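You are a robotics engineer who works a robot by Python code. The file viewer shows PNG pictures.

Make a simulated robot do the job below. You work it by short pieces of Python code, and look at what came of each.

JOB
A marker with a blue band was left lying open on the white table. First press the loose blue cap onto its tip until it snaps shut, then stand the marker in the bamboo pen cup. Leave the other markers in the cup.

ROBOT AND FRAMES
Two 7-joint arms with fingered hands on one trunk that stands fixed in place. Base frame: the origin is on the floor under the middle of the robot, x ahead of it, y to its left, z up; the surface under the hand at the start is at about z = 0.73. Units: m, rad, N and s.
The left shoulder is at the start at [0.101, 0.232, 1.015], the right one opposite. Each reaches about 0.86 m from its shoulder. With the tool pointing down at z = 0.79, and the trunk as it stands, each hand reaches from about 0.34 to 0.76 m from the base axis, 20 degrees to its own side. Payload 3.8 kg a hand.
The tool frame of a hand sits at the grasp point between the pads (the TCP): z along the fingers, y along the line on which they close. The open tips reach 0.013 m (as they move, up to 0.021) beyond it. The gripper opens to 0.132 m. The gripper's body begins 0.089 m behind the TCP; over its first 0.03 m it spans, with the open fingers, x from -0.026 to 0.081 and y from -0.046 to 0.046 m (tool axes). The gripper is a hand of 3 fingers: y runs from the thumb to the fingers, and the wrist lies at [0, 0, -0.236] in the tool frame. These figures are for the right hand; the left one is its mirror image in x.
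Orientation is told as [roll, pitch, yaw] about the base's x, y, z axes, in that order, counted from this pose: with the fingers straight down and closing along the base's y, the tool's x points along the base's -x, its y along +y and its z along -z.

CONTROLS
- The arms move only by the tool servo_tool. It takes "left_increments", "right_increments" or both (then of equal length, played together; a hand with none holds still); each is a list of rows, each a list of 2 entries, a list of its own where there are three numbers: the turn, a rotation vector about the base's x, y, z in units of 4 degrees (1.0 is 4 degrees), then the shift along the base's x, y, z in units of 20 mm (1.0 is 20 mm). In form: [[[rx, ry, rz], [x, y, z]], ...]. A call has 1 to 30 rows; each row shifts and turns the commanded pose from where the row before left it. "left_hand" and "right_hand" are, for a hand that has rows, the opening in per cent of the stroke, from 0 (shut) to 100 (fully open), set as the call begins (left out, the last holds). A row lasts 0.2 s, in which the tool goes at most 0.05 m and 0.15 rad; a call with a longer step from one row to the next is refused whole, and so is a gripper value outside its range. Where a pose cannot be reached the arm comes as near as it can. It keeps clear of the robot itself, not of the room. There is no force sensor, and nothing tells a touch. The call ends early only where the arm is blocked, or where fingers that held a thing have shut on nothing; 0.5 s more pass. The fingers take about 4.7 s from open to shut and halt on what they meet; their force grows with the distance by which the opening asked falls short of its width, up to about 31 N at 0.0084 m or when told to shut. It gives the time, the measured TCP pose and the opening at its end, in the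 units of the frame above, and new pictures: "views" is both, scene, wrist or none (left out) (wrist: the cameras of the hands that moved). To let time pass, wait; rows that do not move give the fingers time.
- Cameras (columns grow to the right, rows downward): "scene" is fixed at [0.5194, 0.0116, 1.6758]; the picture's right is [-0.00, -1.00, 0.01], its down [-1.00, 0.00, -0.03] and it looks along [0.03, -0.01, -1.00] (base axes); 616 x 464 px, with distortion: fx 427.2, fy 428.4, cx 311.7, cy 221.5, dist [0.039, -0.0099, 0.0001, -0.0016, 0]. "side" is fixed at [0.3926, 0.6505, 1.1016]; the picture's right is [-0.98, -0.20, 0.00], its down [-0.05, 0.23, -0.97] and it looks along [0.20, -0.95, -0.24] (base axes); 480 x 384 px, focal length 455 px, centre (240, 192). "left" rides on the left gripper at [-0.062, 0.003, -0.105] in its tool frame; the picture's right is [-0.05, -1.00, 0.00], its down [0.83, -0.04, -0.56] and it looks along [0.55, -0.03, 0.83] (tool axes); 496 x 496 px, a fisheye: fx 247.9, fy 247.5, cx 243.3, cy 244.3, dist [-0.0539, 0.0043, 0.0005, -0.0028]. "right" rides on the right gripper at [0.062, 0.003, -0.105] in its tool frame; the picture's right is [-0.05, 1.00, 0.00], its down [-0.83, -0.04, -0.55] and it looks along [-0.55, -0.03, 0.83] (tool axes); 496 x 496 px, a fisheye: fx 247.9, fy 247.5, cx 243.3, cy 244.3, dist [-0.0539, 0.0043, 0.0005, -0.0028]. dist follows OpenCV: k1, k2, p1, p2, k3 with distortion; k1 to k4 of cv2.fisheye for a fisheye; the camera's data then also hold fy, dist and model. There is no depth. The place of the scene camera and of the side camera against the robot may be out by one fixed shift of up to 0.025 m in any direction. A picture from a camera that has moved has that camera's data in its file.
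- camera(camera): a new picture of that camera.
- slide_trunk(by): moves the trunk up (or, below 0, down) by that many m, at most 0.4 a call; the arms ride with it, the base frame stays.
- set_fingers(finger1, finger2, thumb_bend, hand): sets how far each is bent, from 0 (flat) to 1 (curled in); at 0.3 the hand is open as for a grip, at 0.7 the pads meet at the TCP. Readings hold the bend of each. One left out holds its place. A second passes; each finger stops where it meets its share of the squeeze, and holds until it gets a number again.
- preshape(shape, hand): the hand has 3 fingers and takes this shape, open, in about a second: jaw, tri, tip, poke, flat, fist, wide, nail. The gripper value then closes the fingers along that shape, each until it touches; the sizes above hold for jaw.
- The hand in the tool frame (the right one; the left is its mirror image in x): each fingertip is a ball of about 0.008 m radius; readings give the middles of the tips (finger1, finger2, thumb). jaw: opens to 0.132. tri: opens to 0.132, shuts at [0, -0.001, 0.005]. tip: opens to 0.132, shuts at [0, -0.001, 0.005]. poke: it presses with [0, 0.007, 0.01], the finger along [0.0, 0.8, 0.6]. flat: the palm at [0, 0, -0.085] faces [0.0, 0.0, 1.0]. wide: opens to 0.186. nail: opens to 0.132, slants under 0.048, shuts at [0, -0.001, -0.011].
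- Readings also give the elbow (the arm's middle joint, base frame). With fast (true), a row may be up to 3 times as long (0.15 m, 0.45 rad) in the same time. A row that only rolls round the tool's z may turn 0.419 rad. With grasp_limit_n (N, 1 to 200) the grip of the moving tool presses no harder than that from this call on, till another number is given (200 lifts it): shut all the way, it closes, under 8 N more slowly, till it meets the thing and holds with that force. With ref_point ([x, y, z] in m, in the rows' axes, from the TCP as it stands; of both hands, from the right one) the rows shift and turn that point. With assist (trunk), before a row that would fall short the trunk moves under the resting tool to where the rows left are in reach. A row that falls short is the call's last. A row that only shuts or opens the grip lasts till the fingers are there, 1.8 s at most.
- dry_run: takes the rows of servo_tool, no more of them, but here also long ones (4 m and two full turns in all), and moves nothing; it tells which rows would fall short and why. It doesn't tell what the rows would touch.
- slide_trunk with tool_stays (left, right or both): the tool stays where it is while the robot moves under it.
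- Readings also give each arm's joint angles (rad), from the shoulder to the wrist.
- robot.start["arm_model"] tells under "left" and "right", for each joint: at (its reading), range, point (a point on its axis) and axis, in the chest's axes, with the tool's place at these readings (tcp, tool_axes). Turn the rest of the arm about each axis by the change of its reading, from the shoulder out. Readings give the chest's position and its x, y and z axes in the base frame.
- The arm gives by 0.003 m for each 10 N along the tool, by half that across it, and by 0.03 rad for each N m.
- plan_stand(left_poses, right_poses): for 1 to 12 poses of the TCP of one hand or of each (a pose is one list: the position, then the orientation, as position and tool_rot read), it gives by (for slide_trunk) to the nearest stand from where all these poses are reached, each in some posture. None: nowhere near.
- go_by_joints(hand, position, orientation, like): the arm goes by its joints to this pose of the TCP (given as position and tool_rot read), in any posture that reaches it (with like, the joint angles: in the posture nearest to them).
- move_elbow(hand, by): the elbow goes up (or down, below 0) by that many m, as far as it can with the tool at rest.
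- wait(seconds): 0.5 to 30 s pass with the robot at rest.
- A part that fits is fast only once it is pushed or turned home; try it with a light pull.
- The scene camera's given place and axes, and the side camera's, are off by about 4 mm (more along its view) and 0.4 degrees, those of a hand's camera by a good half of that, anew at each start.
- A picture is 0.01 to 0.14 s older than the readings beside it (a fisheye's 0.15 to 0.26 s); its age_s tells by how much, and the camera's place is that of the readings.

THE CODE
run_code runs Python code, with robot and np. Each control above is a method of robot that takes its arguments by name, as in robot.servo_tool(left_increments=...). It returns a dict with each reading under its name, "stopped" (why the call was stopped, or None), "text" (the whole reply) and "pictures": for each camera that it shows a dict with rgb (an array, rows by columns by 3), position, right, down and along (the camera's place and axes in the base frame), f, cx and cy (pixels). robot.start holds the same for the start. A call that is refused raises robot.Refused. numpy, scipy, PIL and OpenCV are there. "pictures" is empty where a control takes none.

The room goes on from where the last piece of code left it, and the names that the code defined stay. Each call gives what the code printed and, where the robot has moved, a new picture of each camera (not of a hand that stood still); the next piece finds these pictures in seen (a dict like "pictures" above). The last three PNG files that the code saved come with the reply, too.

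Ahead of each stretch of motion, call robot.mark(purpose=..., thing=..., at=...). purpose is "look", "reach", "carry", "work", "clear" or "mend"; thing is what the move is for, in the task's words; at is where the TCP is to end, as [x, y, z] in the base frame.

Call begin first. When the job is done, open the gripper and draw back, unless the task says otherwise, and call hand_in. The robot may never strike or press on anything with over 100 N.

Request:
begin()

```text
The code runs in /workdir/runs/start0.
time_s: 0.0
left_position: [0.4185, 0.1363, 1.0567]
left_tool_rot: [0.0, -0.001, 0.0]
left_grip_width: 0.1317
left_shape: jaw
left_bend: [0.3, 0.3, 0.3]
left_fingertips: [[-0.012, 0.0743, 0.0044], [0.0124, 0.0739, 0.005], [0.0, -0.0748, 0.004]]
left_joint angles: [2.452, 1.148, -1.018, 1.805, -1.005, 2.011, -0.171]
left_elbow: [0.3478, 0.3909, 1.1502]
right_position: [0.5004, -0.2173, 1.0684]
right_tool_rot: [-0.001, -0.002, 0.001]
right_grip_width: 0.1319
right_shape: jaw
right_bend: [0.3, 0.3, 0.3]
right_fingertips: [[0.0123, 0.0739, 0.0052], [-0.0123, 0.0737, 0.0047], [-0.0004, -0.0751, 0.0035]]
right_joint angles: [2.573, 1.255, -1.311, 1.503, -1.112, 2.011, 2.501]
right_elbow: [0.3224, -0.4178, 1.1684]
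trunk travel left (down, up): [-0.302, 0.18]
chest position: [0.0543, -0.0012, 1.0031]
chest axes: [[0.8444, -0.0002, -0.5358], [0.0002, 1.0, 0.0], [0.5358, -0.0001, 0.8444]]
at 0 s; pictures: scene, right, left, side
```

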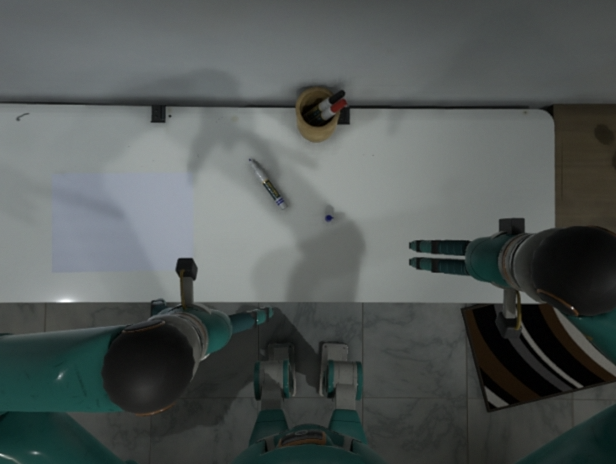

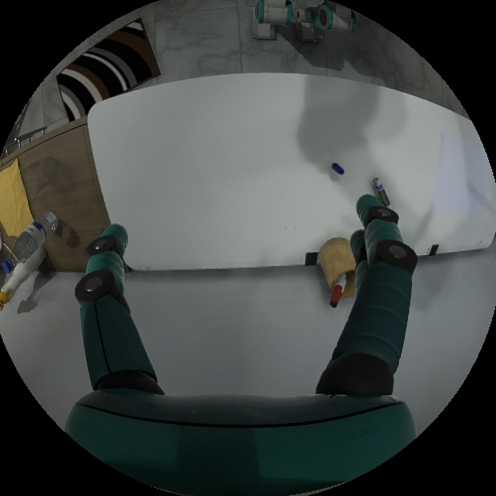

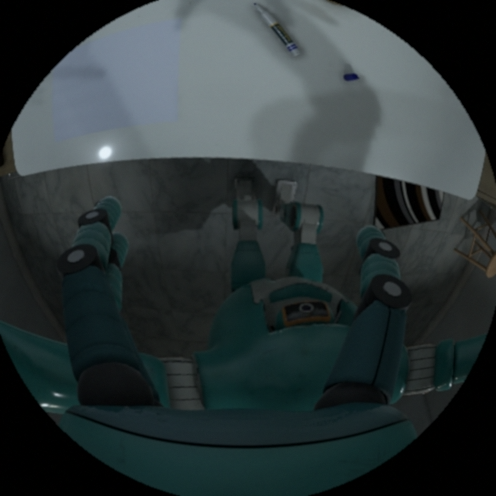

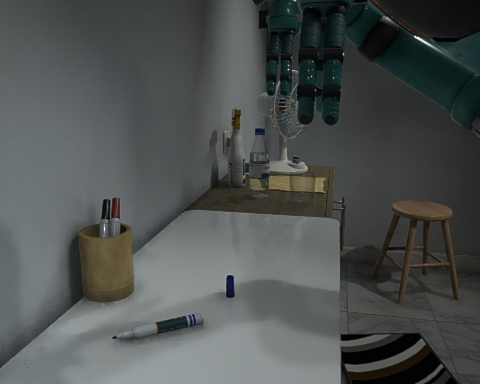

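```python
import numpy as np, cv2
from PIL import Image
S=robot.start
print(S.keys())
P=S['pictures']
for k,v in P.items():
    print(k,{a:(b if a!='rgb' else b.shape) for a,b in v.items()})
print(S['arm_model'])
def crop(p,box,s,name,gain=1.0):
    im=p['rgb'] if isinstance(p,dict) else p
    x0,y0,x1,y1=box
    c=np.clip(im[y0:y1,x0:x1].astype(float)*gain,0,255).astype(np.uint8)
    c=cv2.resize(c,None,fx=s,fy=s,interpolation=cv2.INTER_CUBIC)
    Image.fromarray(c).save(name)
crop(P['scene'],(230,70,380,240),6,'a.png',1.5)
crop(P['side'],(60,180,260,360),5,'b.png',1.5)
crop(P['left'],(230,0,380,100),7,'c.png',1.5)
```

```text
dict_keys(['stopped', 'text', 'time_s', 'left_position', 'left_tool_rot', 'left_grip_width', 'left_shape', 'left_bend', 'left_fingertips', 'left_joint angles', 'left_elbow', 'right_position', 'right_tool_rot', 'right_grip_width', 'right_shape', 'right_bend', 'right_fingertips', 'right_joint angles', 'right_elbow', 'trunk travel left (down, up)', 'chest position', 'chest axes', 'pictures', 'arm_model'])
scene {'position': array([0.5194, 0.0116, 1.6758]), 'right': array([-2.0e-04, -1.0e+00,  8.5e-03]), 'down': array([-0.9996,  0.    , -0.0275]), 'along': array([ 0.0275, -0.0085, -0.9996]), 'f': 427.2, 'cx': 311.7, 'cy': 221.5, 'fy': 428.4, 'dist': array([ 0.039 , -0.0099,  0.0001, -0.0016,  0.    ]), 'model': 'radial', 'age_s': 0.028, 'rgb': (464, 616, 3)}
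right {'position': array([ 0.4404, -0.2146,  1.1751]), 'right': array([5.080e-02, 9.987e-01, 2.000e-04]), 'down': array([ 0.8299, -0.0423,  0.5563]), 'along': array([ 0.5556, -0.0281, -0.831 ]), 'f': 247.9, 'cx': 243.3, 'cy': 244.3, 'fy': 247.5, 'dist': array([-0.0539,  0.0043,  0.0005, -0.0028]), 'model': 'fisheye', 'age_s': 0.251, 'rgb': (496, 496, 3)}
left {'position': array([0.4799, 0.1395, 1.1602]), 'right': array([ 5.190e-02, -9.987e-01, -3.000e-04]), 'down': array([-0.8303, -0.0434,  0.5556]), 'along': array([-0.5549, -0.0287, -0.8314]), 'f': 247.9, 'cx': 243.3, 'cy': 244.3, 'fy': 247.5, 'dist': array([-0.0539,  0.0043,  0.0005, -0.0028]), 'model': 'fisheye', 'age_s': 0.22, 'rgb': (496, 496, 3)}
side {'position': array([0.3926, 0.6505, 1.1016]), 'right': array([-0.9789, -0.2046,  0.    ]), 'down': array([-0.049 ,  0.2344, -0.9709]), 'along': array([ 0.1986, -0.9504, -0.2394]), 'f': 455.0, 'cx': 240.0, 'cy': 192.0, 'age_s': 0.016, 'rgb': (384, 480, 3)}
{'left': {'at': [2.45236, 1.1479, -1.01753, 1.8045, -1.00496, 2.00992, -0.17174], 'range': [[-1.15192, 2.96706], [-0.40143, 2.56563], [-2.56563, 2.56563], [0.03491, 2.51327], [-2.86234, 2.86234], [-2.00713, 2.00713], [-3.00197, 3.00197]], 'point': [[0.02, 0.1739, 0.0], [0.033, 0.2322, 0.0345], [0.0737, 0.2869, 0.1031], [0.1686, 0.3914, 0.2817], [0.1715, 0.3174, 0.3484], [0.1518, 0.137, 0.4379], [0.1813, 0.137, 0.3915]], 'axis': [[0.0, -0.9553, -0.2955], [-0.7717, -0.1879, 0.6075], [-0.4207, -0.5655, -0.7093], [0.9072, -0.2621, -0.3291], [0.0972, 0.8917, -0.4421], [0.8319, 0.1711, 0.5279], [-0.5358, 0.0002, 0.8443]], 'slides': [False, False, False, False, False, False, False], 'tcp': [0.2784, 0.1369, 0.2384], 'tool_axes': [[-0.8443, -0.0002, -0.5358], [-0.0001, 1.0, -0.0002], [0.5358, -0.0002, -0.8443]]}, 'right': {'at':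 [2.57296, 1.25472, -1.31004, 1.5029, -1.1116, 2.00992, 2.50158], 'range': [[-1.15192, 2.96706], [-0.40143, 2.56563], [-2.56563, 2.56563], [0.03491, 2.51327], [-2.86234, 2.86234], [-2.00713, 2.00713], [-3.00197, 3.00197]], 'point': [[0.02, -0.1739, 0.0], [0.031, -0.2318, 0.0359], [0.0611, -0.2933, 0.1042], [0.1375, -0.414, 0.2815], [0.1679, -0.3652, 0.3629], [0.2141, -0.2183, 0.4942], [0.2436, -0.2183, 0.4478]], 'axis': [[0.0, -0.9553, 0.2955], [0.8426, -0.1591, -0.5145], [0.3112, -0.6358, 0.7064], [-0.9274, -0.041, 0.3717], [0.228, 0.7259, 0.6489], [-0.6767, 0.5973, -0.4304], [0.5366, 0.0, -0.8438]], 'slides': [False, False, False, False, False, False, False], 'tcp': [0.3409, -0.2183, 0.2948], 'tool_axes': [[-0.8438, 0.0002, -0.5366], [0.0002, 1.0, 0.0001], [0.5366, 0.0, -0.8438]]}}
at 0 s; pictures: a.png, b.png, c.png
```

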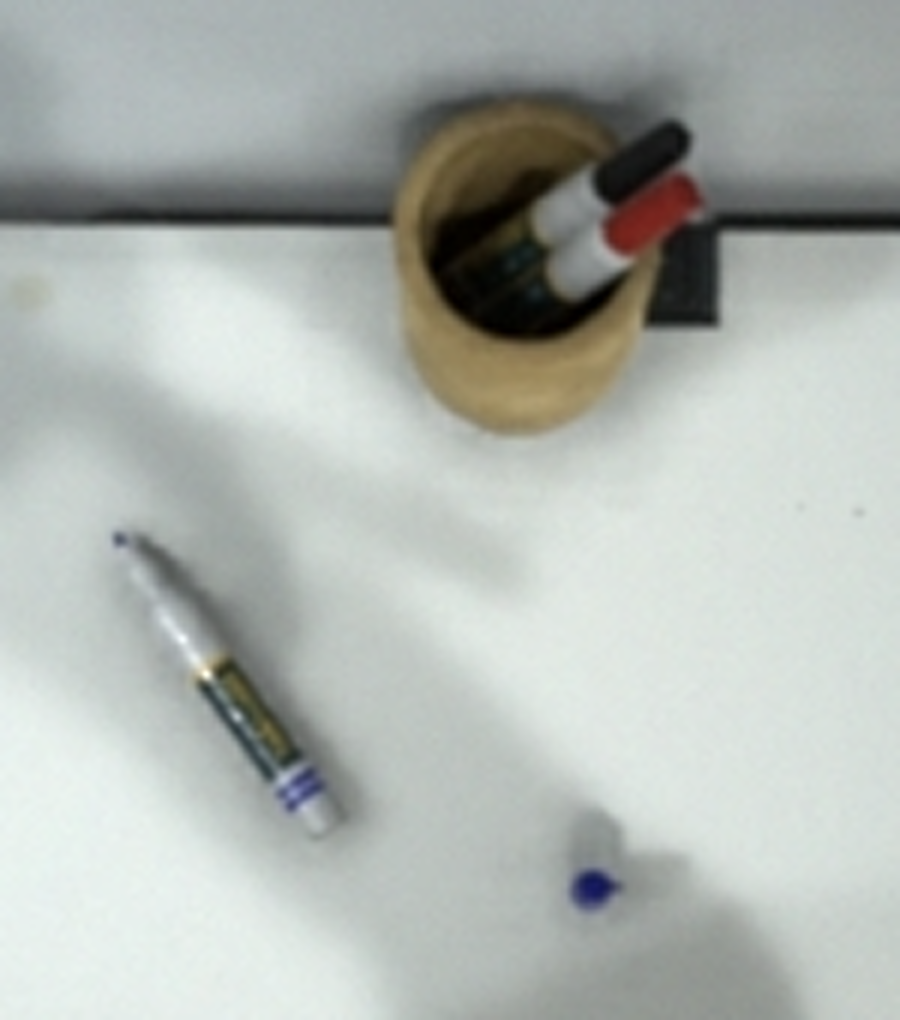

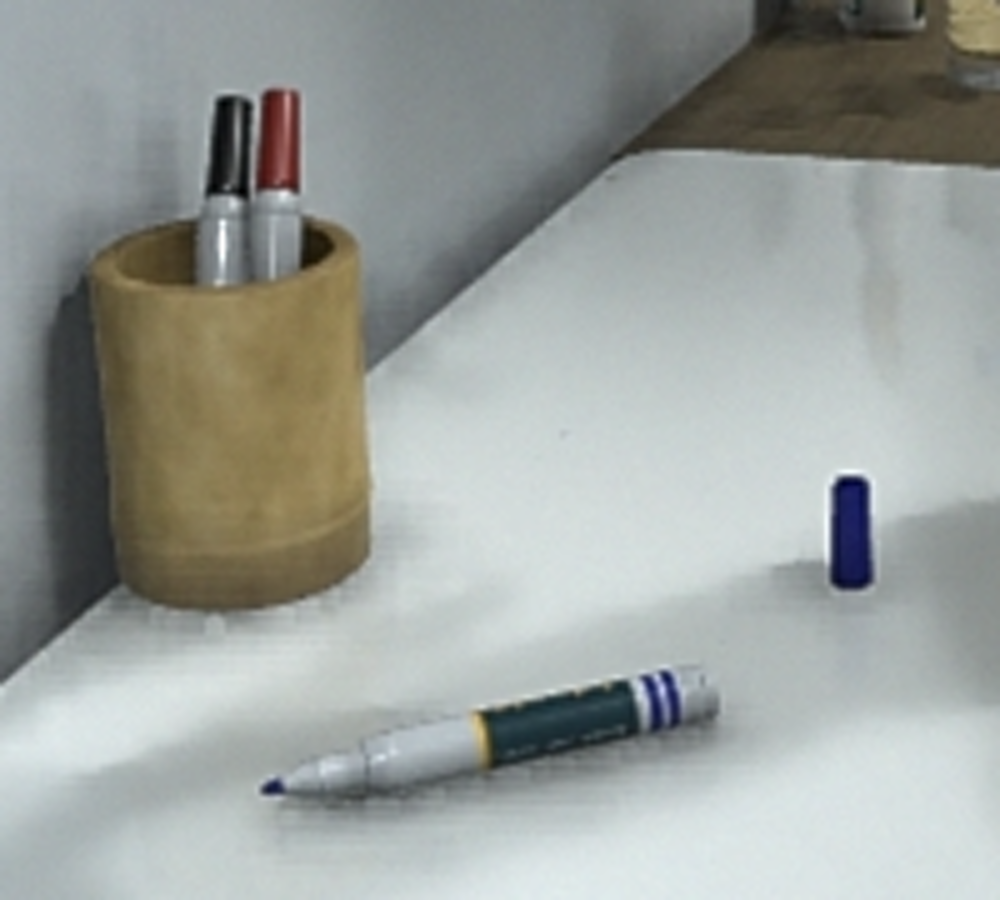

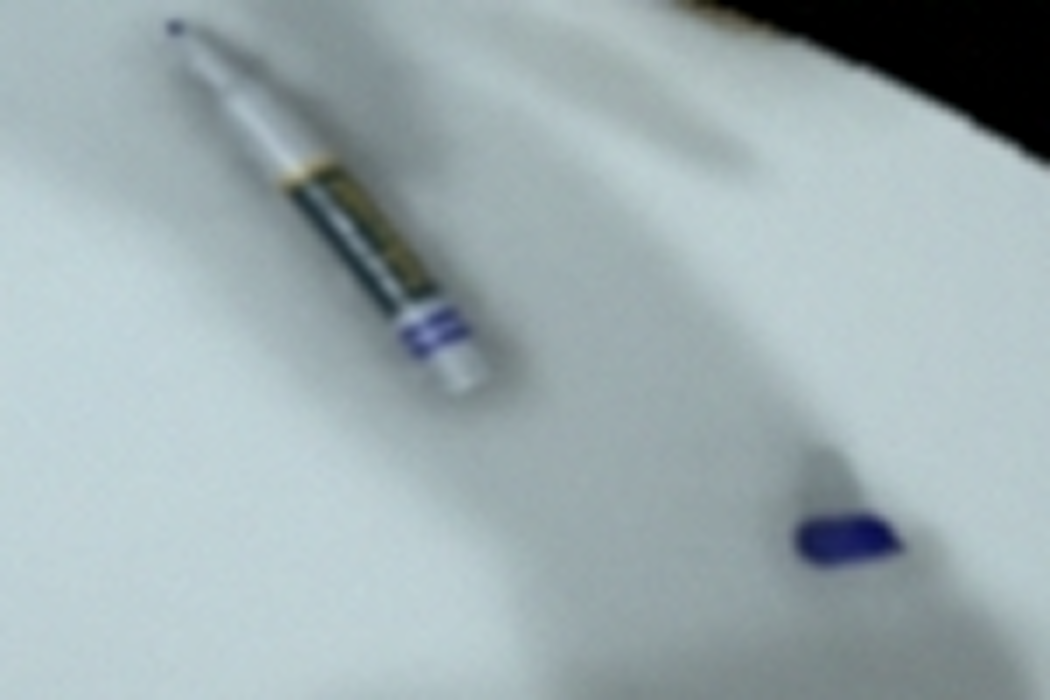

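```python
from scipy.spatial.transform import Rotation as Rot
from scipy.optimize import least_squares
def Kmat(p): return np.array([[p['f'],0,p['cx']],[0,p.get('fy',p['f']),p['cy']],[0,0,1.]])
def Rcam(p):
    M=np.array([p['right'],p['down'],p['along']],float).T
    u,s,vt=np.linalg.svd(M); return u@vt
def ray(p,uv):
    uv=np.array(uv,float).reshape(1,1,2); K=Kmat(p)
    m=p.get('model')
    if m=='fisheye': n=cv2.fisheye.undistortPoints(uv,K,np.array(p['dist'],float))[0,0]
    elif m=='radial': n=cv2.undistortPoints(uv,K,np.array(p['dist'],float))[0,0]
    else: n=np.array([(uv[0,0,0]-K[0,2])/K[0,0],(uv[0,0,1]-K[1,2])/K[1,1]])
    d=Rcam(p)@np.array([n[0],n[1],1.]); return np.array(p['position'],float),d/np.linalg.norm(d)
def proj(p,X):
    X=np.atleast_2d(np.array(X,float)); c=(X-np.array(p['position']))@Rcam(p); K=Kmat(p); m=p.get('model')
    if m=='fisheye':
        r=np.hypot(c[:,0],c[:,1]); th=np.arctan2(r,c[:,2]); k=p['dist']
        td=th*(1+k[0]*th**2+k[1]*th**4+k[2]*th**6+k[3]*th**8); s=td/np.maximum(r,1e-12)
        o=np.c_[K[0,0]*c[:,0]*s+K[0,2],K[1,1]*c[:,1]*s+K[1,2]]
    else:
        o=cv2.projectPoints(c.reshape(-1,1,3),np.zeros(3),np.zeros(3),K,np.array(p['dist'],float) if m=='radial' else None)[0].reshape(-1,2)
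    return o if len(o)>1 else o[0]
def onz(p,uv,z):
    o,d=ray(p,uv); return o+d*(z-o[2])/d[2]
def tri(obs):
    A=np.zeros((3,3));b=np.zeros(3)
    for p,uv in obs:
        o,d=ray(p,uv); M=np.eye(3)-np.outer(d,d); A+=M;b+=M@o
    X=np.linalg.solve(A,b)
    return X,[np.round(proj(p,X)-np.array(uv),1) for p,uv in obs]
def uncrop(box,s,xy): return (box[0]+(xy[0]+.5)/s-.5, box[1]+(xy[1]+.5)/s-.5)
def avgpic(cam,n=8):
    ps=[robot.camera(camera=cam)['pictures'][cam] for i in range(n)]
    p=dict(ps[-1]); p['rgb']=np.mean([q['rgb'].astype(float) for q in ps],0); return p
A0={c:avgpic(c,8) for c in ['scene','side','left','right']}
np.set_printoptions(precision=4,suppress=True)
crop(A0['right'],(310,140,410,220),10,'a.png',1.5)
crop(A0['side'],(205,260,255,310),20,'b.png',2.0)
crop(A0['scene'],(310,200,350,235),24,'c.png',1.7)
```

```text
at 0 s; pictures: a.png, b.png, c.png
```

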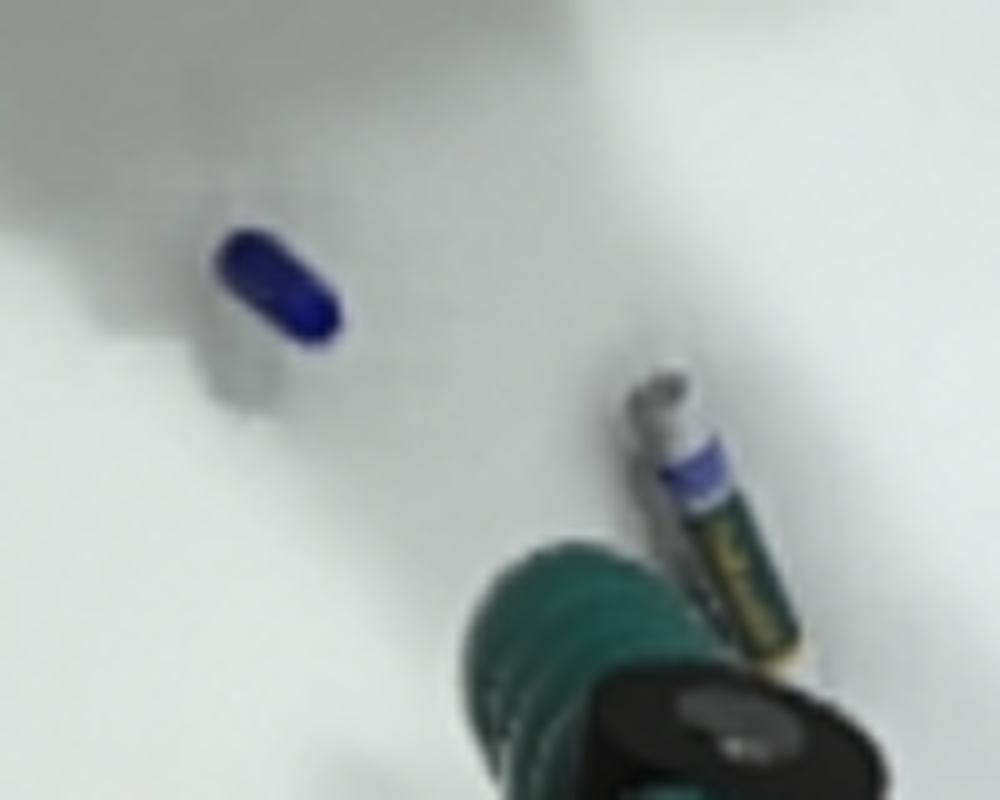

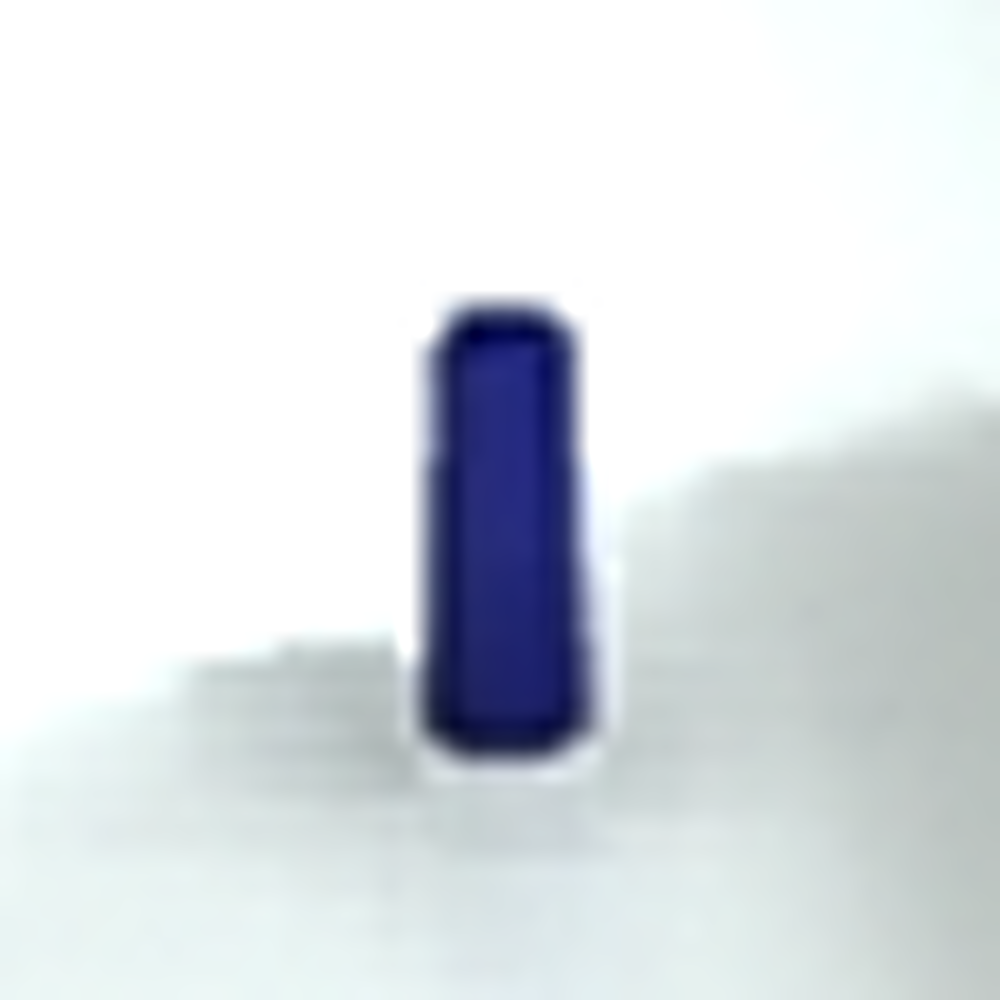

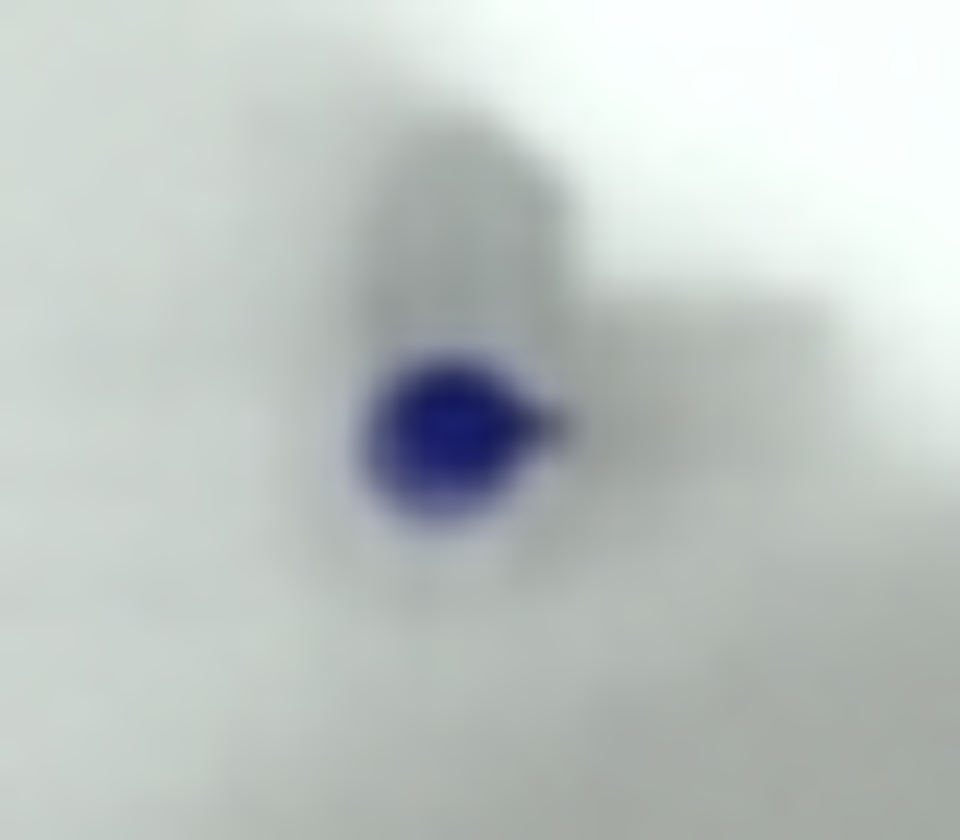

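```python
sc=lambda xy:uncrop((230,70),6,xy); sd=lambda xy:uncrop((60,180),5,xy); lf=lambda xy:uncrop((230,0),7,xy); rt=lambda xy:uncrop((310,140),10,xy)
F={
'tip':{'scene':sc((120,540)),'side':sd((271,788)),'left':lf((175,27))},
'ring':{'scene':sc((212,668)),'side':sd((481,740)),'left':lf((307,173))},
'band':{'scene':sc((301,790)),'side':sd((661,700)),'left':lf((436,332)),'right':rt((697,471))},
'end':{'scene':sc((329,829)),'side':sd((716,691)),'left':lf((470,386)),'right':rt((655,392))},
'capb':{'scene':uncrop((310,200),24,(440,445)),'side':uncrop((205,260),20,(508,722)),'left':lf((820,541)),'right':rt((250,263))},
'capt':{'scene':uncrop((310,200),24,(452,430)),'side':uncrop((205,260),20,(505,325)),'left':lf((868,535)),'right':rt((315,320))},
}
for k,v in F.items():
    print(k,'all',tri([(P[c],uv) for c,uv in v.items()]))
    print('  sc+sd',tri([(P[c],v[c]) for c in ['scene','side']]))
    if 'right' in v: print('  l+r',tri([(P[c],v[c]) for c in ['left','right']]))
# bundle with common shift for fixed cams and small individual errors
keys=list(F)
def mod(p,t,r):
    q=dict(p); R=Rot.from_rotvec(r).as_matrix()
    q['position']=np.array(p['position'])+t
    for a in ['right','down','along']: q[a]=R@np.array(p[a])
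    return q
cams=['scene','side','left','right']
def unpack(x):
    sh=x[:3]; C={}
    for i,c in enumerate(cams):
        t=x[3+6*i:6+6*i]; r=x[6+6*i:9+6*i]
        C[c]=mod(P[c],t+(sh if i<2 else 0),r)
    return C,x[27:].reshape(-1,3)
def res(x):
    C,X=unpack(x); r=list(x[:3]/0.015)
    for i in range(4):
        r+=list(x[3+6*i:6+6*i]/(0.004 if i<2 else 0.002)); r+=list(x[6+6*i:9+6*i]/(0.006 if i<2 else 0.0035))
    for k,Xk in zip(keys,X):
        for c,uv in F[k].items(): r+=list((proj(C[c],Xk)-uv)/0.6)
    return np.array(r)
x0=np.r_[np.zeros(27),np.concatenate([tri([(P[c],uv) for c,uv in F[k].items()])[0] for k in keys])]
s=least_squares(res,x0); C0,X=unpack(s.x); print(s.x[:3]); print(s.x[3:27].reshape(4,6)); print(dict(zip(keys,X)),s.cost)
```

```text
tip all (array([0.6765, 0.1349, 0.7551]), [array([1.3, 0.7]), array([1.6, 0.6]), array([-1.9, -1.8])])
  sc+sd (array([0.6775, 0.1374, 0.7574]), [array([0., 0.]), array([-0.1, -0. ])])
ring all (array([0.6299, 0.1022, 0.7575]), [array([1. , 0.9]), array([0.2, 0.1]), array([-1.3, -1.2])])
  sc+sd (array([0.6306, 0.1039, 0.7586]), [array([0.2, 0.5]), array([-0.8, -0.1])])
band all (array([0.5913, 0.0649, 0.7495]), [array([ 3.8, -1.2]), array([-1.7,  2.7]), array([ 1.8, -1.2]), array([ 4.2, -2.6])])
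  sc+sd (array([0.5871, 0.0721, 0.7586]), [array([0.1, 0.5]), array([-0.7, -0. ])])
  l+r (array([0.5975, 0.0643, 0.7348]), [array([ 0.7, -2.4]), array([ 0.3, -2.4])])
end all (array([0.5771, 0.0545, 0.747 ]), [array([ 3.9, -1.1]), array([-1.6,  3.6]), array([ 2.5, -0.6]), array([ 4.8, -1.8])])
  sc+sd (array([0.5732, 0.0622, 0.7576]), [array([0.1, 0.5]), array([-0.7, -0. ])])
  l+r (array([0.5836, 0.0543, 0.7283]), [array([ 0.5, -1.9]), array([ 0.2, -1.9])])
capb all (array([ 0.556 , -0.0389,  0.7405]), [array([ 3.2, -1.5]), array([-1. ,  2.8]), array([ 2.6, -0.2]), array([ 4.7, -2.5])])
  sc+sd (array([ 0.5523, -0.0313,  0.7497]), [array([-0., -0.]), array([0., 0.])])
  l+r (array([ 0.5616, -0.0418,  0.7239]), [array([ 0.6, -2. ]), array([ 0.2, -2.2])])
capt all (array([ 0.5558, -0.038 ,  0.7761]), [array([ 3.2, -1.5]), array([-1. ,  3.5]), array([ 3.7, -0.4]), array([ 5.5, -2.9])])
  sc+sd (array([ 0.5523, -0.0307,  0.786 ]), [array([0., 0.]), array([-0., -0.])])
  l+r (array([ 0.5619, -0.0407,  0.7578]), [array([ 0.8, -2.5]), array([ 0.3, -2.8])])
[ 0.0081 -0.0053 -0.016 ]
[[-0.0001 -0.0014  0.0009 -0.0028  0.0001  0.002 ]
 [ 0.0007  0.001  -0.002   0.0037  0.0002 -0.0016]
 [ 0.0024 -0.0011  0.0007 -0.0014 -0.0033  0.001 ]
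 [-0.0025  0.0012 -0.0004  0.001   0.0036  0.0022]]
{'tip': array([0.6871, 0.1297, 0.7345]), 'ring': array([0.6396, 0.0961, 0.7357]), 'band': array([0.596, 0.064, 0.736]), 'end': array([0.5818, 0.0536, 0.7339]), 'capb': array([ 0.561 , -0.0413,  0.726 ]), 'capt': array([ 0.5609, -0.0404,  0.762 ])} 9.032970817853705
at 0 s; pictures: none, as the robot has not moved
```

```python
def gam(p,g=0.55): 
    im=p['rgb'] if isinstance(p,dict) else p
    return 255*(np.clip(im,0,255)/255.)**g
A0['scene']=avgpic('scene',16); A0['side']=avgpic('side',16)
crop(gam(A0['scene']),(285,78,357,150),14,'a.png',1.3)
crop(gam(A0['side'],.7),(65,190,165,310),9,'b.png',1.3)
crop(gam(A0['side'],.6),(250,0,370,135),8,'c.png',1.4)
```

```text
at 0 s; pictures: a.png, b.png, c.png
```

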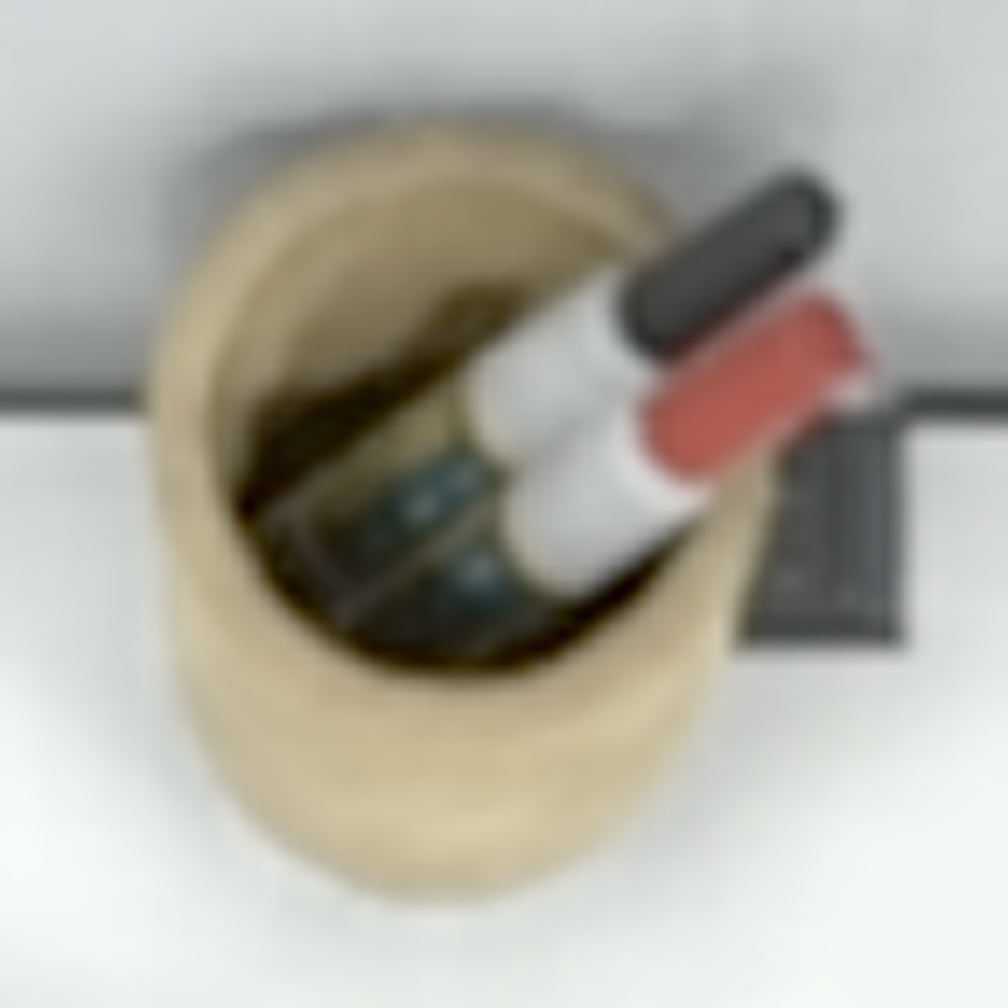

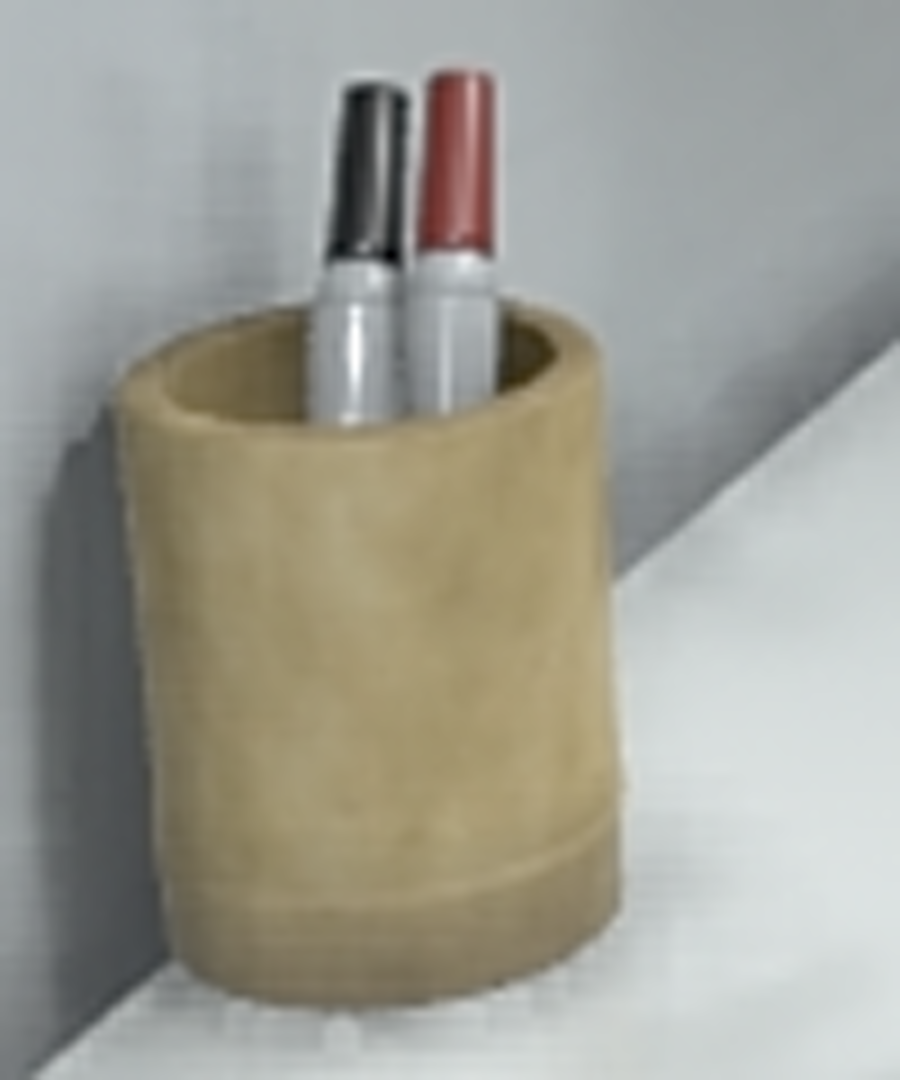

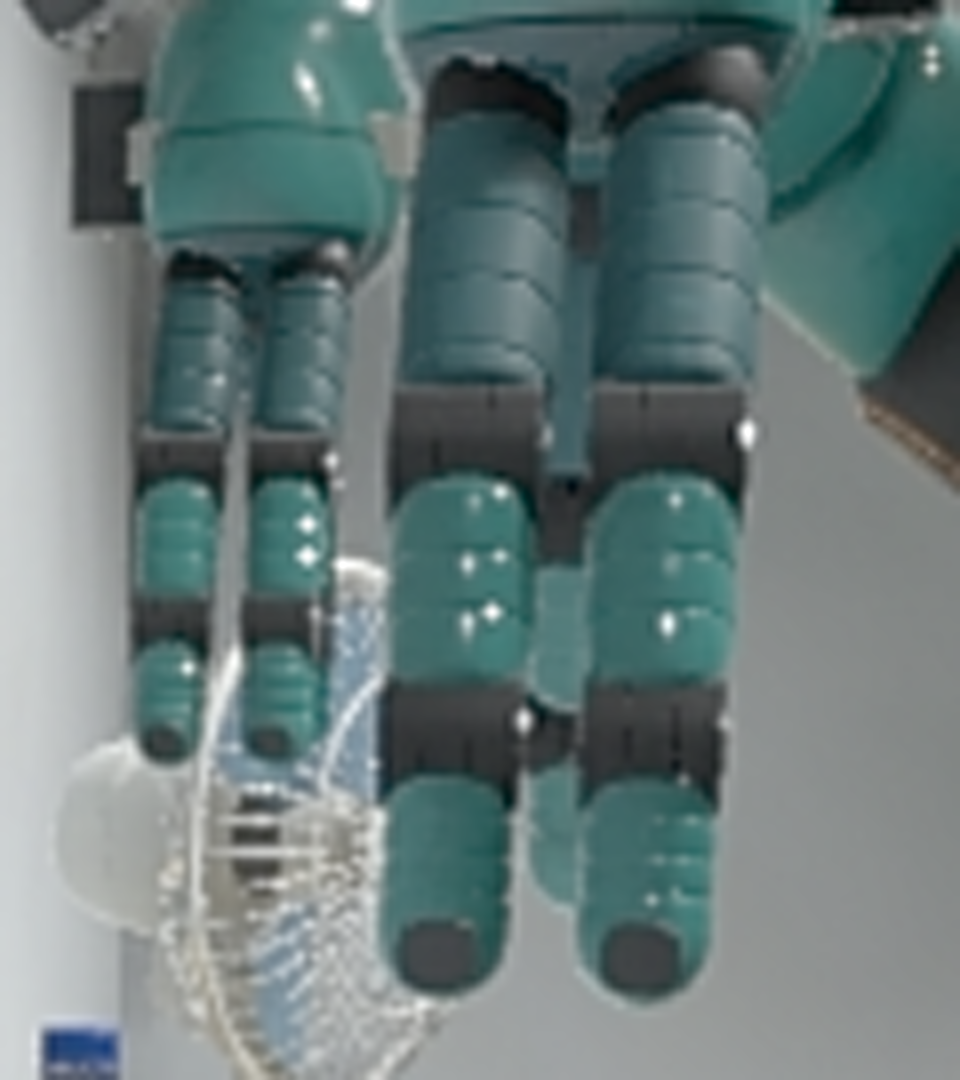

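```python
a=lambda xy:uncrop((285,78),14,xy); b=lambda xy:uncrop((65,190),9,xy)
# refine the fixed cameras with the known fingertips too
def toolR(rpy): return Rot.from_euler('xyz',rpy).as_matrix()@np.diag([-1.,1,-1])
def pose(r,h): return np.array(r[h+'_position'],float),toolR(r[h+'_tool_rot'])
def tips(r,h):
    p,R=pose(r,h); return p+np.array(r[h+'_fingertips'])@R.T
for h in ['left','right']:
    print(h,'side',(proj(C0['side'],tips(S,h))-[250,0]+.5)*8,'scene',proj(C0['scene'],tips(S,h)))
G={'ktop':((800,210),(377,90)),'kmouth':((655,322),(364,258)),'rtop':((825,335),(460,76)),'rmouth':((680,440),(455,247))}
for k,(u,v) in G.items(): print(k,tri([(C0['scene'],a(u)),(C0['side'],b(v))]))
print('rim c',tri([(C0['scene'],a((460,425))),(C0['side'],b((360,365)))]))
zr=tri([(C0['scene'],a((460,425))),(C0['side'],b((360,365)))])[0][2]
for u in [(210,420),(460,180),(460,685),(270,580),(650,585),(290,250),(620,245),(150,420),(460,120)]: print(u,onz(C0['scene'],a(u),zr))
print('base',onz(C0['scene'],a((440,905)),0.727),onz(C0['side'],b((380,1008)),0.727),'edge',onz(C0['scene'],a((50,415)),0.727))
crop(gam(A0['scene']),(395,225,465,285),14,'a.png',1.2)
crop(gam(A0['scene']),(225,290,295,350),14,'b.png',1.5)
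```

```text
left side [[434.7978 902.5809]
 [646.3388 910.7849]
 [579.3959 832.466 ]] scene [[159.8307 302.3692]
 [159.9687 319.8969]
 [266.5378 310.6092]]
right side [[279.823  727.5621]
 [164.9066 724.3462]
 [294.2707 704.2812]] scene [[412.9468 261.6819]
 [413.0673 244.0095]
 [520.5994 252.8274]]
ktop (array([ 0.7862, -0.0589,  0.8776]), [array([0., 0.]), array([-0., -0.])])
kmouth (array([ 0.781 , -0.0411,  0.8491]), [array([-0.2, -0.4]), array([0.4, 0.1])])
rtop (array([ 0.7694, -0.0617,  0.8804]), [array([-0.1, -0.3]), array([0.3, 0.1])])
rmouth (array([ 0.764 , -0.0445,  0.8514]), [array([-0.1, -0.2]), array([0.3, 0. ])])
rim c (array([ 0.7697, -0.015 ,  0.8371]), [array([-0. , -0.1]), array([0.1, 0. ])])
(210, 420) [0.7701 0.0195 0.8371]
(460, 180) [ 0.8035 -0.015   0.8371]
(460, 685) [ 0.7336 -0.0151  0.8371]
(270, 580) [0.748  0.0112 0.8371]
(650, 585) [ 0.7476 -0.0414  0.8371]
(290, 250) [0.7937 0.0085 0.8371]
(620, 245) [ 0.7946 -0.0372  0.8371]
(150, 420) [0.77   0.0278 0.8371]
(460, 120) [ 0.8118 -0.015   0.8371]
base [ 0.7267 -0.0147  0.727 ] [0.7547 0.0227 0.727 ] edge [0.8031 0.0466 0.727 ]
at 0 s; pictures: a.png, b.png
```

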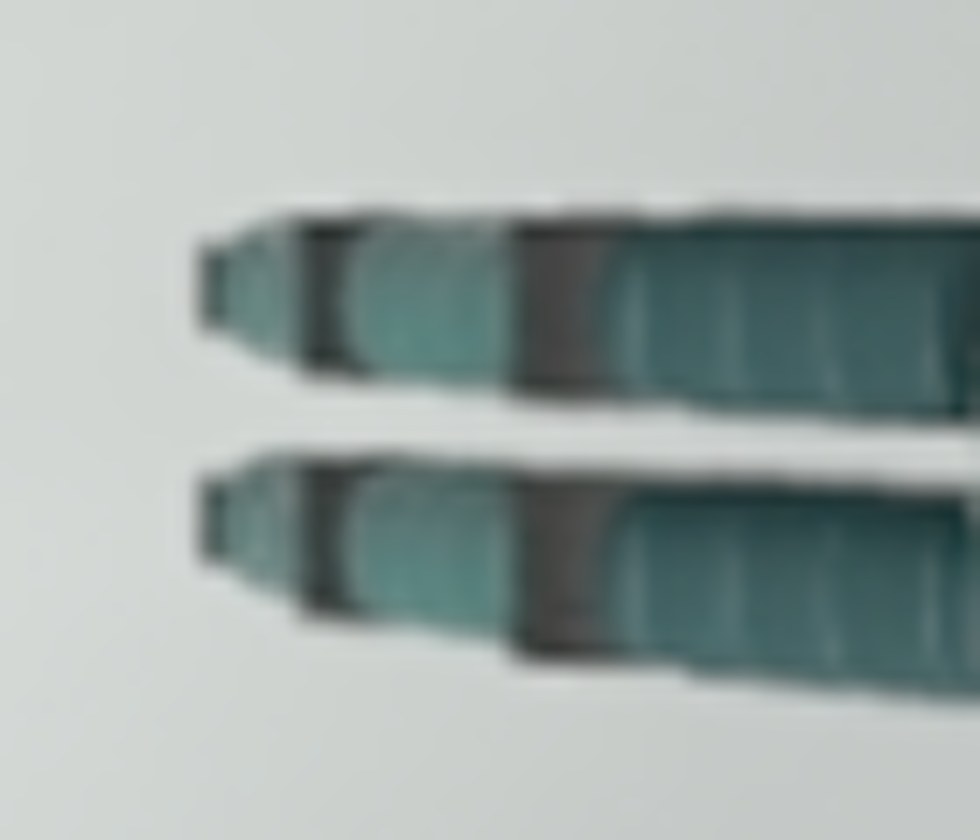

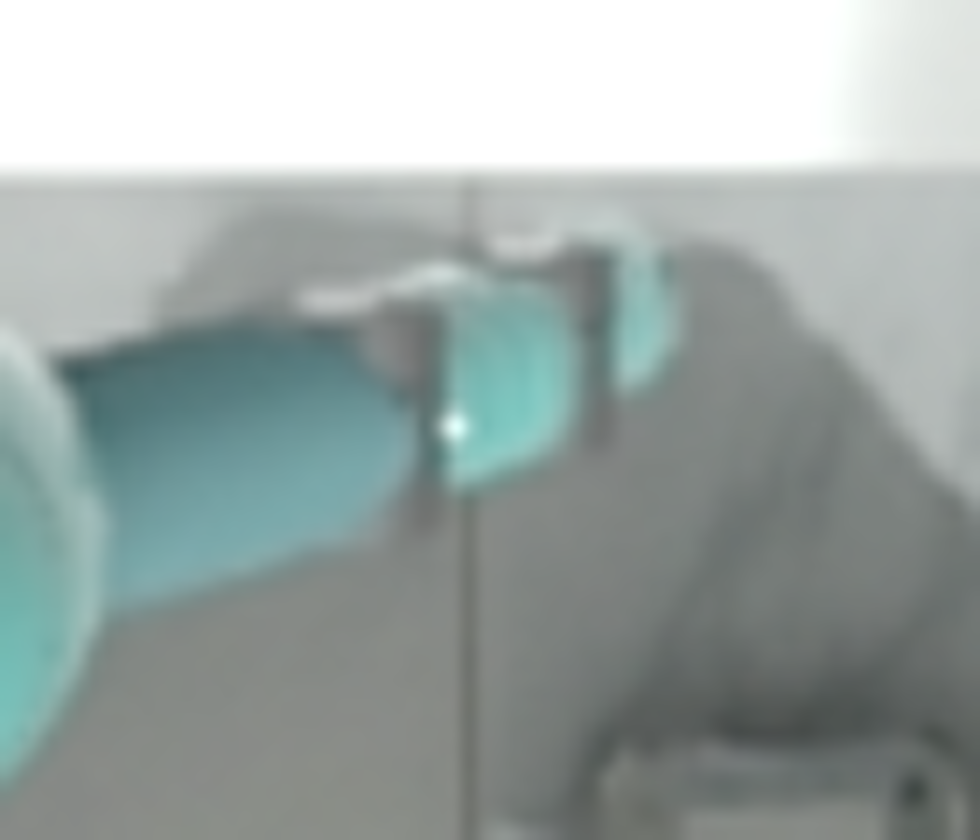

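```python
D=np.pi/180
def Rz(a): return Rot.from_euler('z',a*D).as_matrix()
def RT(yaw,pitch=0,roll=0): return toolR([roll*D,pitch*D,yaw*D])
def rows_from(poses):
    out=[]
    for (p0,R0),(p1,R1) in zip(poses[:-1],poses[1:]):
        out.append([(Rot.from_matrix(R1@R0.T).as_rotvec()/(4*D)).tolist(),((np.array(p1)-np.array(p0))/0.02).tolist()])
    return out
def seg(P0,P1,n,ease=True):
    (p0,R0),(p1,R1)=P0,P1; p0=np.array(p0,float);p1=np.array(p1,float)
    rv=Rot.from_matrix(R1@R0.T).as_rotvec(); t=np.linspace(0,1,n+1)
    if ease: t=0.35*t+0.65*(3*t**2-2*t**3)
    return [(p0+(p1-p0)*u,Rot.from_rotvec(rv*u).as_matrix()@R0) for u in t]
L0=pose(S,'left');R0=pose(S,'right')
Lp=[L0,([0.644,0.10,0.81],RT(36)),([0.644,0.10,0.742],RT(36)),([0.644,0.10,0.80],RT(36)),([0.63,0.08,0.84],RT(0,-45)),([0.61,0.05,0.83],RT(-35,-90)),([0.61,0.05,0.805],RT(-35,-90)),([0.61,0.05,0.805],RT(-35,-90)),([0.65,0.04,0.93],RT(-30,-90)),([0.792,-0.008,0.94],RT(-30,-90)),([0.792,-0.008,0.865],RT(-30,-90))]
Rp=[R0,([0.561,-0.041,0.82],RT(65)),([0.561,-0.041,0.752],RT(65)),([0.561,-0.07,0.85],RT(65)),([0.561,-0.07,0.89],RT(65)),([0.561,-0.07,0.90],RT(65)),([0.61,0.05,0.90],RT(65)),([0.61,0.05,0.855],RT(65)),([0.52,-0.2,0.98],RT(45)),([0.52,-0.2,0.98],RT(45)),([0.52,-0.2,0.98],RT(45))]
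r=robot.dry_run(left_increments=rows_from(Lp),right_increments=rows_from(Rp)); print(r['text']); print(r.keys())
```

```text
left hand would fall short: row 5, 6, 7, 8, 9, 10 (row 5: joint 5 at its end (1 is at the shoulder); short by 0.021 m and 0.559 rad; another posture of the arm reaches the last pose; with assist the robot looks for a place from which the rows are in reach)
left fingertips at the last pose, as now bent (base frame): [[0.832, 0.054, 0.876], [0.832, 0.054, 0.852], [0.757, -0.074, 0.864]]
right fingertips at the last pose, as now bent (base frame): [[0.459, -0.157, 0.976], [0.476, -0.14, 0.976], [0.573, -0.254, 0.977]]
dict_keys(['stopped', 'text', 'left hand would fall short', 'left fingertips at the last pose, as now bent (base frame)', 'right fingertips at the last pose, as now bent (base frame)', 'pictures'])
at 0 s; pictures: scene, side
```

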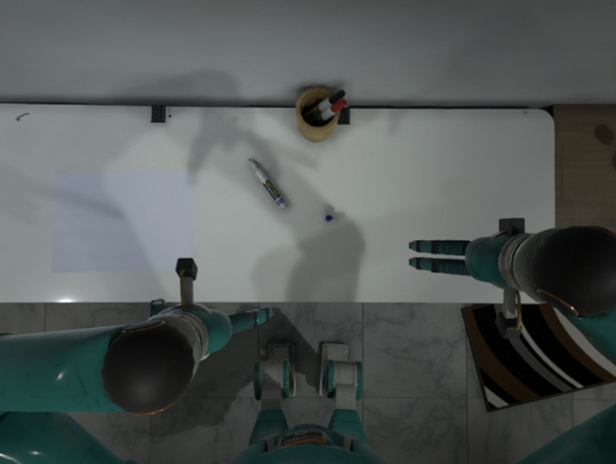

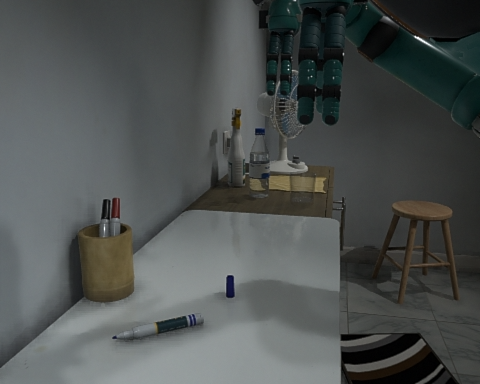

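```python
AM=S['arm_model']
def chest(r): return np.array(r['chest position']),np.array(r['chest axes']).T
def fk(h,q,ch=None):
    m=AM[h]; cp,cR=ch or chest(S)
    R=np.eye(3);t=np.zeros(3);pts=[]
    for i in range(7):
        p=np.array(m['point'][i]);ax=np.array(m['axis'][i]);ax/=np.linalg.norm(ax)
        pts.append(cp+cR@(R@p+t))
        Ri=Rot.from_rotvec(ax*(q[i]-m['at'][i])).as_matrix()
        t=R@(p-Ri@p)+t;R=R@Ri
    return cp+cR@(R@np.array(m['tcp'])+t),cR@R@np.array(m['tool_axes']).T,np.array(pts)
print(fk('left',S['left_joint angles']))
def track(h,q,poses,n=12):
    q=np.array(q,float);rg=np.array(AM[h]['range']);out=[]
    for P0,P1 in zip(poses[:-1],poses[1:]):
        for p,R in seg(P0,P1,n,False)[1:]:
            q0=np.clip(q,rg[:,0]+1e-4,rg[:,1]-1e-4)
            def f(x):
                pp,RR,_=fk(h,x); return np.r_[(pp-p)*100,Rot.from_matrix(RR@R.T).as_rotvec()*20,(x-q0)*0.3]
            s=least_squares(f,q0,bounds=(rg[:,0],rg[:,1]),max_nfev=12);q=s.x
        out.append((np.round(q,2),np.round(fk(h,q)[2][3],2),round(float(np.linalg.norm(s.fun[:6])),2)))
    return out
for yaw in [-35,-50,-65,-80,-95,0]:
  for mid in [RT((36+yaw)/2,-45),RT(yaw,-35),RT(36,-70)]:
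    Lp=[L0,([0.644,0.10,0.81],RT(36)),([0.644,0.10,0.742],RT(36)),([0.644,0.10,0.80],RT(36)),([0.63,0.08,0.84],mid),([0.61,0.03,0.83],RT(yaw,-90)),([0.61,0.03,0.805],RT(yaw,-90)),([0.65,0.04,0.93],RT(yaw,-90)),([0.792,-0.008,0.94],RT(yaw,-90)),([0.792,-0.008,0.865],RT(yaw,-90))]
    r=robot.dry_run(left_increments=rows_from(Lp)); print(yaw,r['text'].split('\n')[0][:170])
  for o in track('left',S['left_joint angles'],Lp,4)[1::2]: print('    ',o)
```

```text
(array([0.4171, 0.136 , 1.0549]), array([[-1.    , -0.0007, -0.0006],
       [-0.0007,  1.    ,  0.0015],
       [ 0.0006,  0.0016, -1.    ]]), array([[0.0712, 0.1727, 0.9924],
       [0.1007, 0.231 , 1.0145],
       [0.1718, 0.2857, 1.0506],
       [0.3477, 0.3902, 1.1505],
       [0.3859, 0.3161, 1.2052],
       [0.4172, 0.1357, 1.2912],
       [0.4172, 0.1358, 1.2362]]))
-35 left hand would fall short: row 5, 6, 7, 8, 9 (row 5: joint 5 at its end (1 is at the shoulder); short by 0.031 m and 0.559 rad; another posture of the arm reaches the la
-35 every row is in reach
-35 left hand would fall short: row 5, 6, 7, 8, 9 (row 5: joint 3, 5 at its end (1 is at the shoulder); short by 0.021 m and 0.524 rad; another posture of the arm reaches the
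     (array([ 2.02,  0.73, -1.36,  1.1 , -1.55,  1.5 , -0.13]), array([0.42, 0.3 , 1.  ]), 0.0)
     (array([ 2.27,  0.54, -1.8 ,  1.68, -2.38,  1.92,  0.69]), array([0.42, 0.22, 1.05]), 0.0)
     (array([ 2.62,  0.24, -2.57,  2.06, -2.86,  1.58,  1.33]), array([0.38, 0.12, 1.13]), 9.1)
     (array([ 1.57,  0.69, -0.72,  1.39, -2.82,  0.34, -0.83]), array([0.39, 0.33, 0.88]), 0.0)
-50 every row is in reach
-50 every row is in reach
-50 left hand would fall short: row 5, 6, 7, 8, 9 (row 5: joint 3, 5 at its end (1 is at the shoulder); short by 0.027 m and 0.803 rad; another posture of the arm reaches the
     (array([ 2.02,  0.73, -1.36,  1.1 , -1.55,  1.5 , -0.13]), array([0.42, 0.3 , 1.  ]), 0.0)
     (array([ 2.27,  0.54, -1.8 ,  1.68, -2.38,  1.92,  0.69]), array([0.42, 0.22, 1.05]), 0.0)
     (array([ 2.68,  0.22, -2.57,  2.1 , -2.86,  1.51,  1.32]), array([0.37, 0.11, 1.14]), 13.77)
     (array([ 1.84,  0.86, -1.21,  1.19, -2.8 , -0.15, -0.45]), array([0.4 , 0.35, 0.96]), 0.0)
-65 every row is in reach
-65 every row is in reach
-65 left hand would fall short: row 5, 6, 7, 8, 9 (row 5: joint 3, 5 at its end (1 is at the shoulder); short by 0.029 m and 1.047 rad; another posture of the arm reaches the
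     (array([ 2.02,  0.73, -1.36,  1.1 , -1.55,  1.5 , -0.13]), array([0.42, 0.3 , 1.  ]), 0.0)
     (array([ 2.27,  0.54, -1.8 ,  1.68, -2.38,  1.92,  0.69]), array([0.42, 0.22, 1.05]), 0.0)
     (array([ 2.74,  0.2 , -2.57,  2.12, -2.86,  1.43,  1.3 ]), array([0.36, 0.1 , 1.16]), 18.43)
     (array([ 1.97,  0.76, -1.43,  0.79, -2.86, -0.69, -0.25]), array([0.42, 0.31, 0.98]), 0.01)
-80 left hand would fall short: row 8, 9 (row 8: the arm is stretched; short by 0.029 m and 0.0 rad; the last pose is in reach with the trunk moved by -0.15 m; with assist th
-80 left hand would fall short: row 8, 9 (row 8: joint 7 at its end (1 is at the shoulder); short by 0.037 m and 0.0 rad; the last pose is in reach with the trunk moved by -0
-80 left hand would fall short: row 5, 6, 7, 8, 9 (row 5: joint 3, 5 at its end (1 is at the shoulder); short by 0.034 m and 1.326 rad; the last pose is in reach with the tru
     (array([ 2.02,  0.73, -1.36,  1.1 , -1.55,  1.5 , -0.13]), array([0.42, 0.3 , 1.  ]), 0.0)
     (array([ 2.27,  0.54, -1.8 ,  1.68, -2.38,  1.92,  0.69]), array([0.42, 0.22, 1.05]), 0.0)
     (array([ 1.7 ,  1.08, -1.54,  1.42, -2.65, -0.78, -0.72]), array([0.36, 0.42, 0.94]), 0.0)
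     (array([ 2.03,  0.51, -1.67,  0.2 , -2.75, -1.21, -0.14]), array([0.42, 0.23, 0.97]), 1.96)
-95 left hand would fall short: row 8, 9 (row 8: joint 7 at its end (1 is at the shoulder); short by 0.103 m and 0.0 rad; no clear posture reaches the last pose from here; wi
-95 left hand would fall short: row 8, 9 (row 8: joint 7 at its end (1 is at the shoulder); short by 0.103 m and 0.0 rad; no clear posture reaches the last pose from here; wi
-95 left hand would fall short: row 5, 6, 7, 8, 9 (row 5: joint 3, 5 at its end (1 is at the shoulder); short by 0.036 m and 1.571 rad; no clear posture reaches the last pose
     (array([ 2.02,  0.73, -1.36,  1.1 , -1.55,  1.5 , -0.13]), array([0.42, 0.3 , 1.  ]), 0.0)
     (array([ 2.27,  0.54, -1.8 ,  1.68, -2.38,  1.92,  0.69]), array([0.42, 0.22, 1.05]), 0.0)
     (array([ 1.81,  0.92, -1.68,  1.05, -2.76, -1.2 , -0.56]), array([0.39, 0.37, 0.95]), 0.0)
     (array([ 2.04,  0.52, -1.68,  0.19, -2.76, -1.33, -0.13]), array([0.42, 0.23, 0.98]), 5.9)
0 every row is in reach
0 every row is in reach
0 every row is in reach
     (array([ 2.02,  0.73, -1.36,  1.1 , -1.55,  1.5 , -0.13]), array([0.42, 0.3 , 1.  ]), 0.0)
     (array([ 2.27,  0.54, -1.8 ,  1.68, -2.38,  1.92,  0.69]), array([0.42, 0.22, 1.05]), 0.0)
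     (array([ 2.41,  0.36, -2.4 ,  1.95, -2.86,  1.8 ,  1.13]), array([0.41, 0.16, 1.07]), 0.0)
     (array([ 2.55,  0.42, -2.34,  1.36, -2.76,  1.12,  0.83]), array([0.4 , 0.17, 1.12]), 0.0)
at 0 s; pictures: scene, side
```

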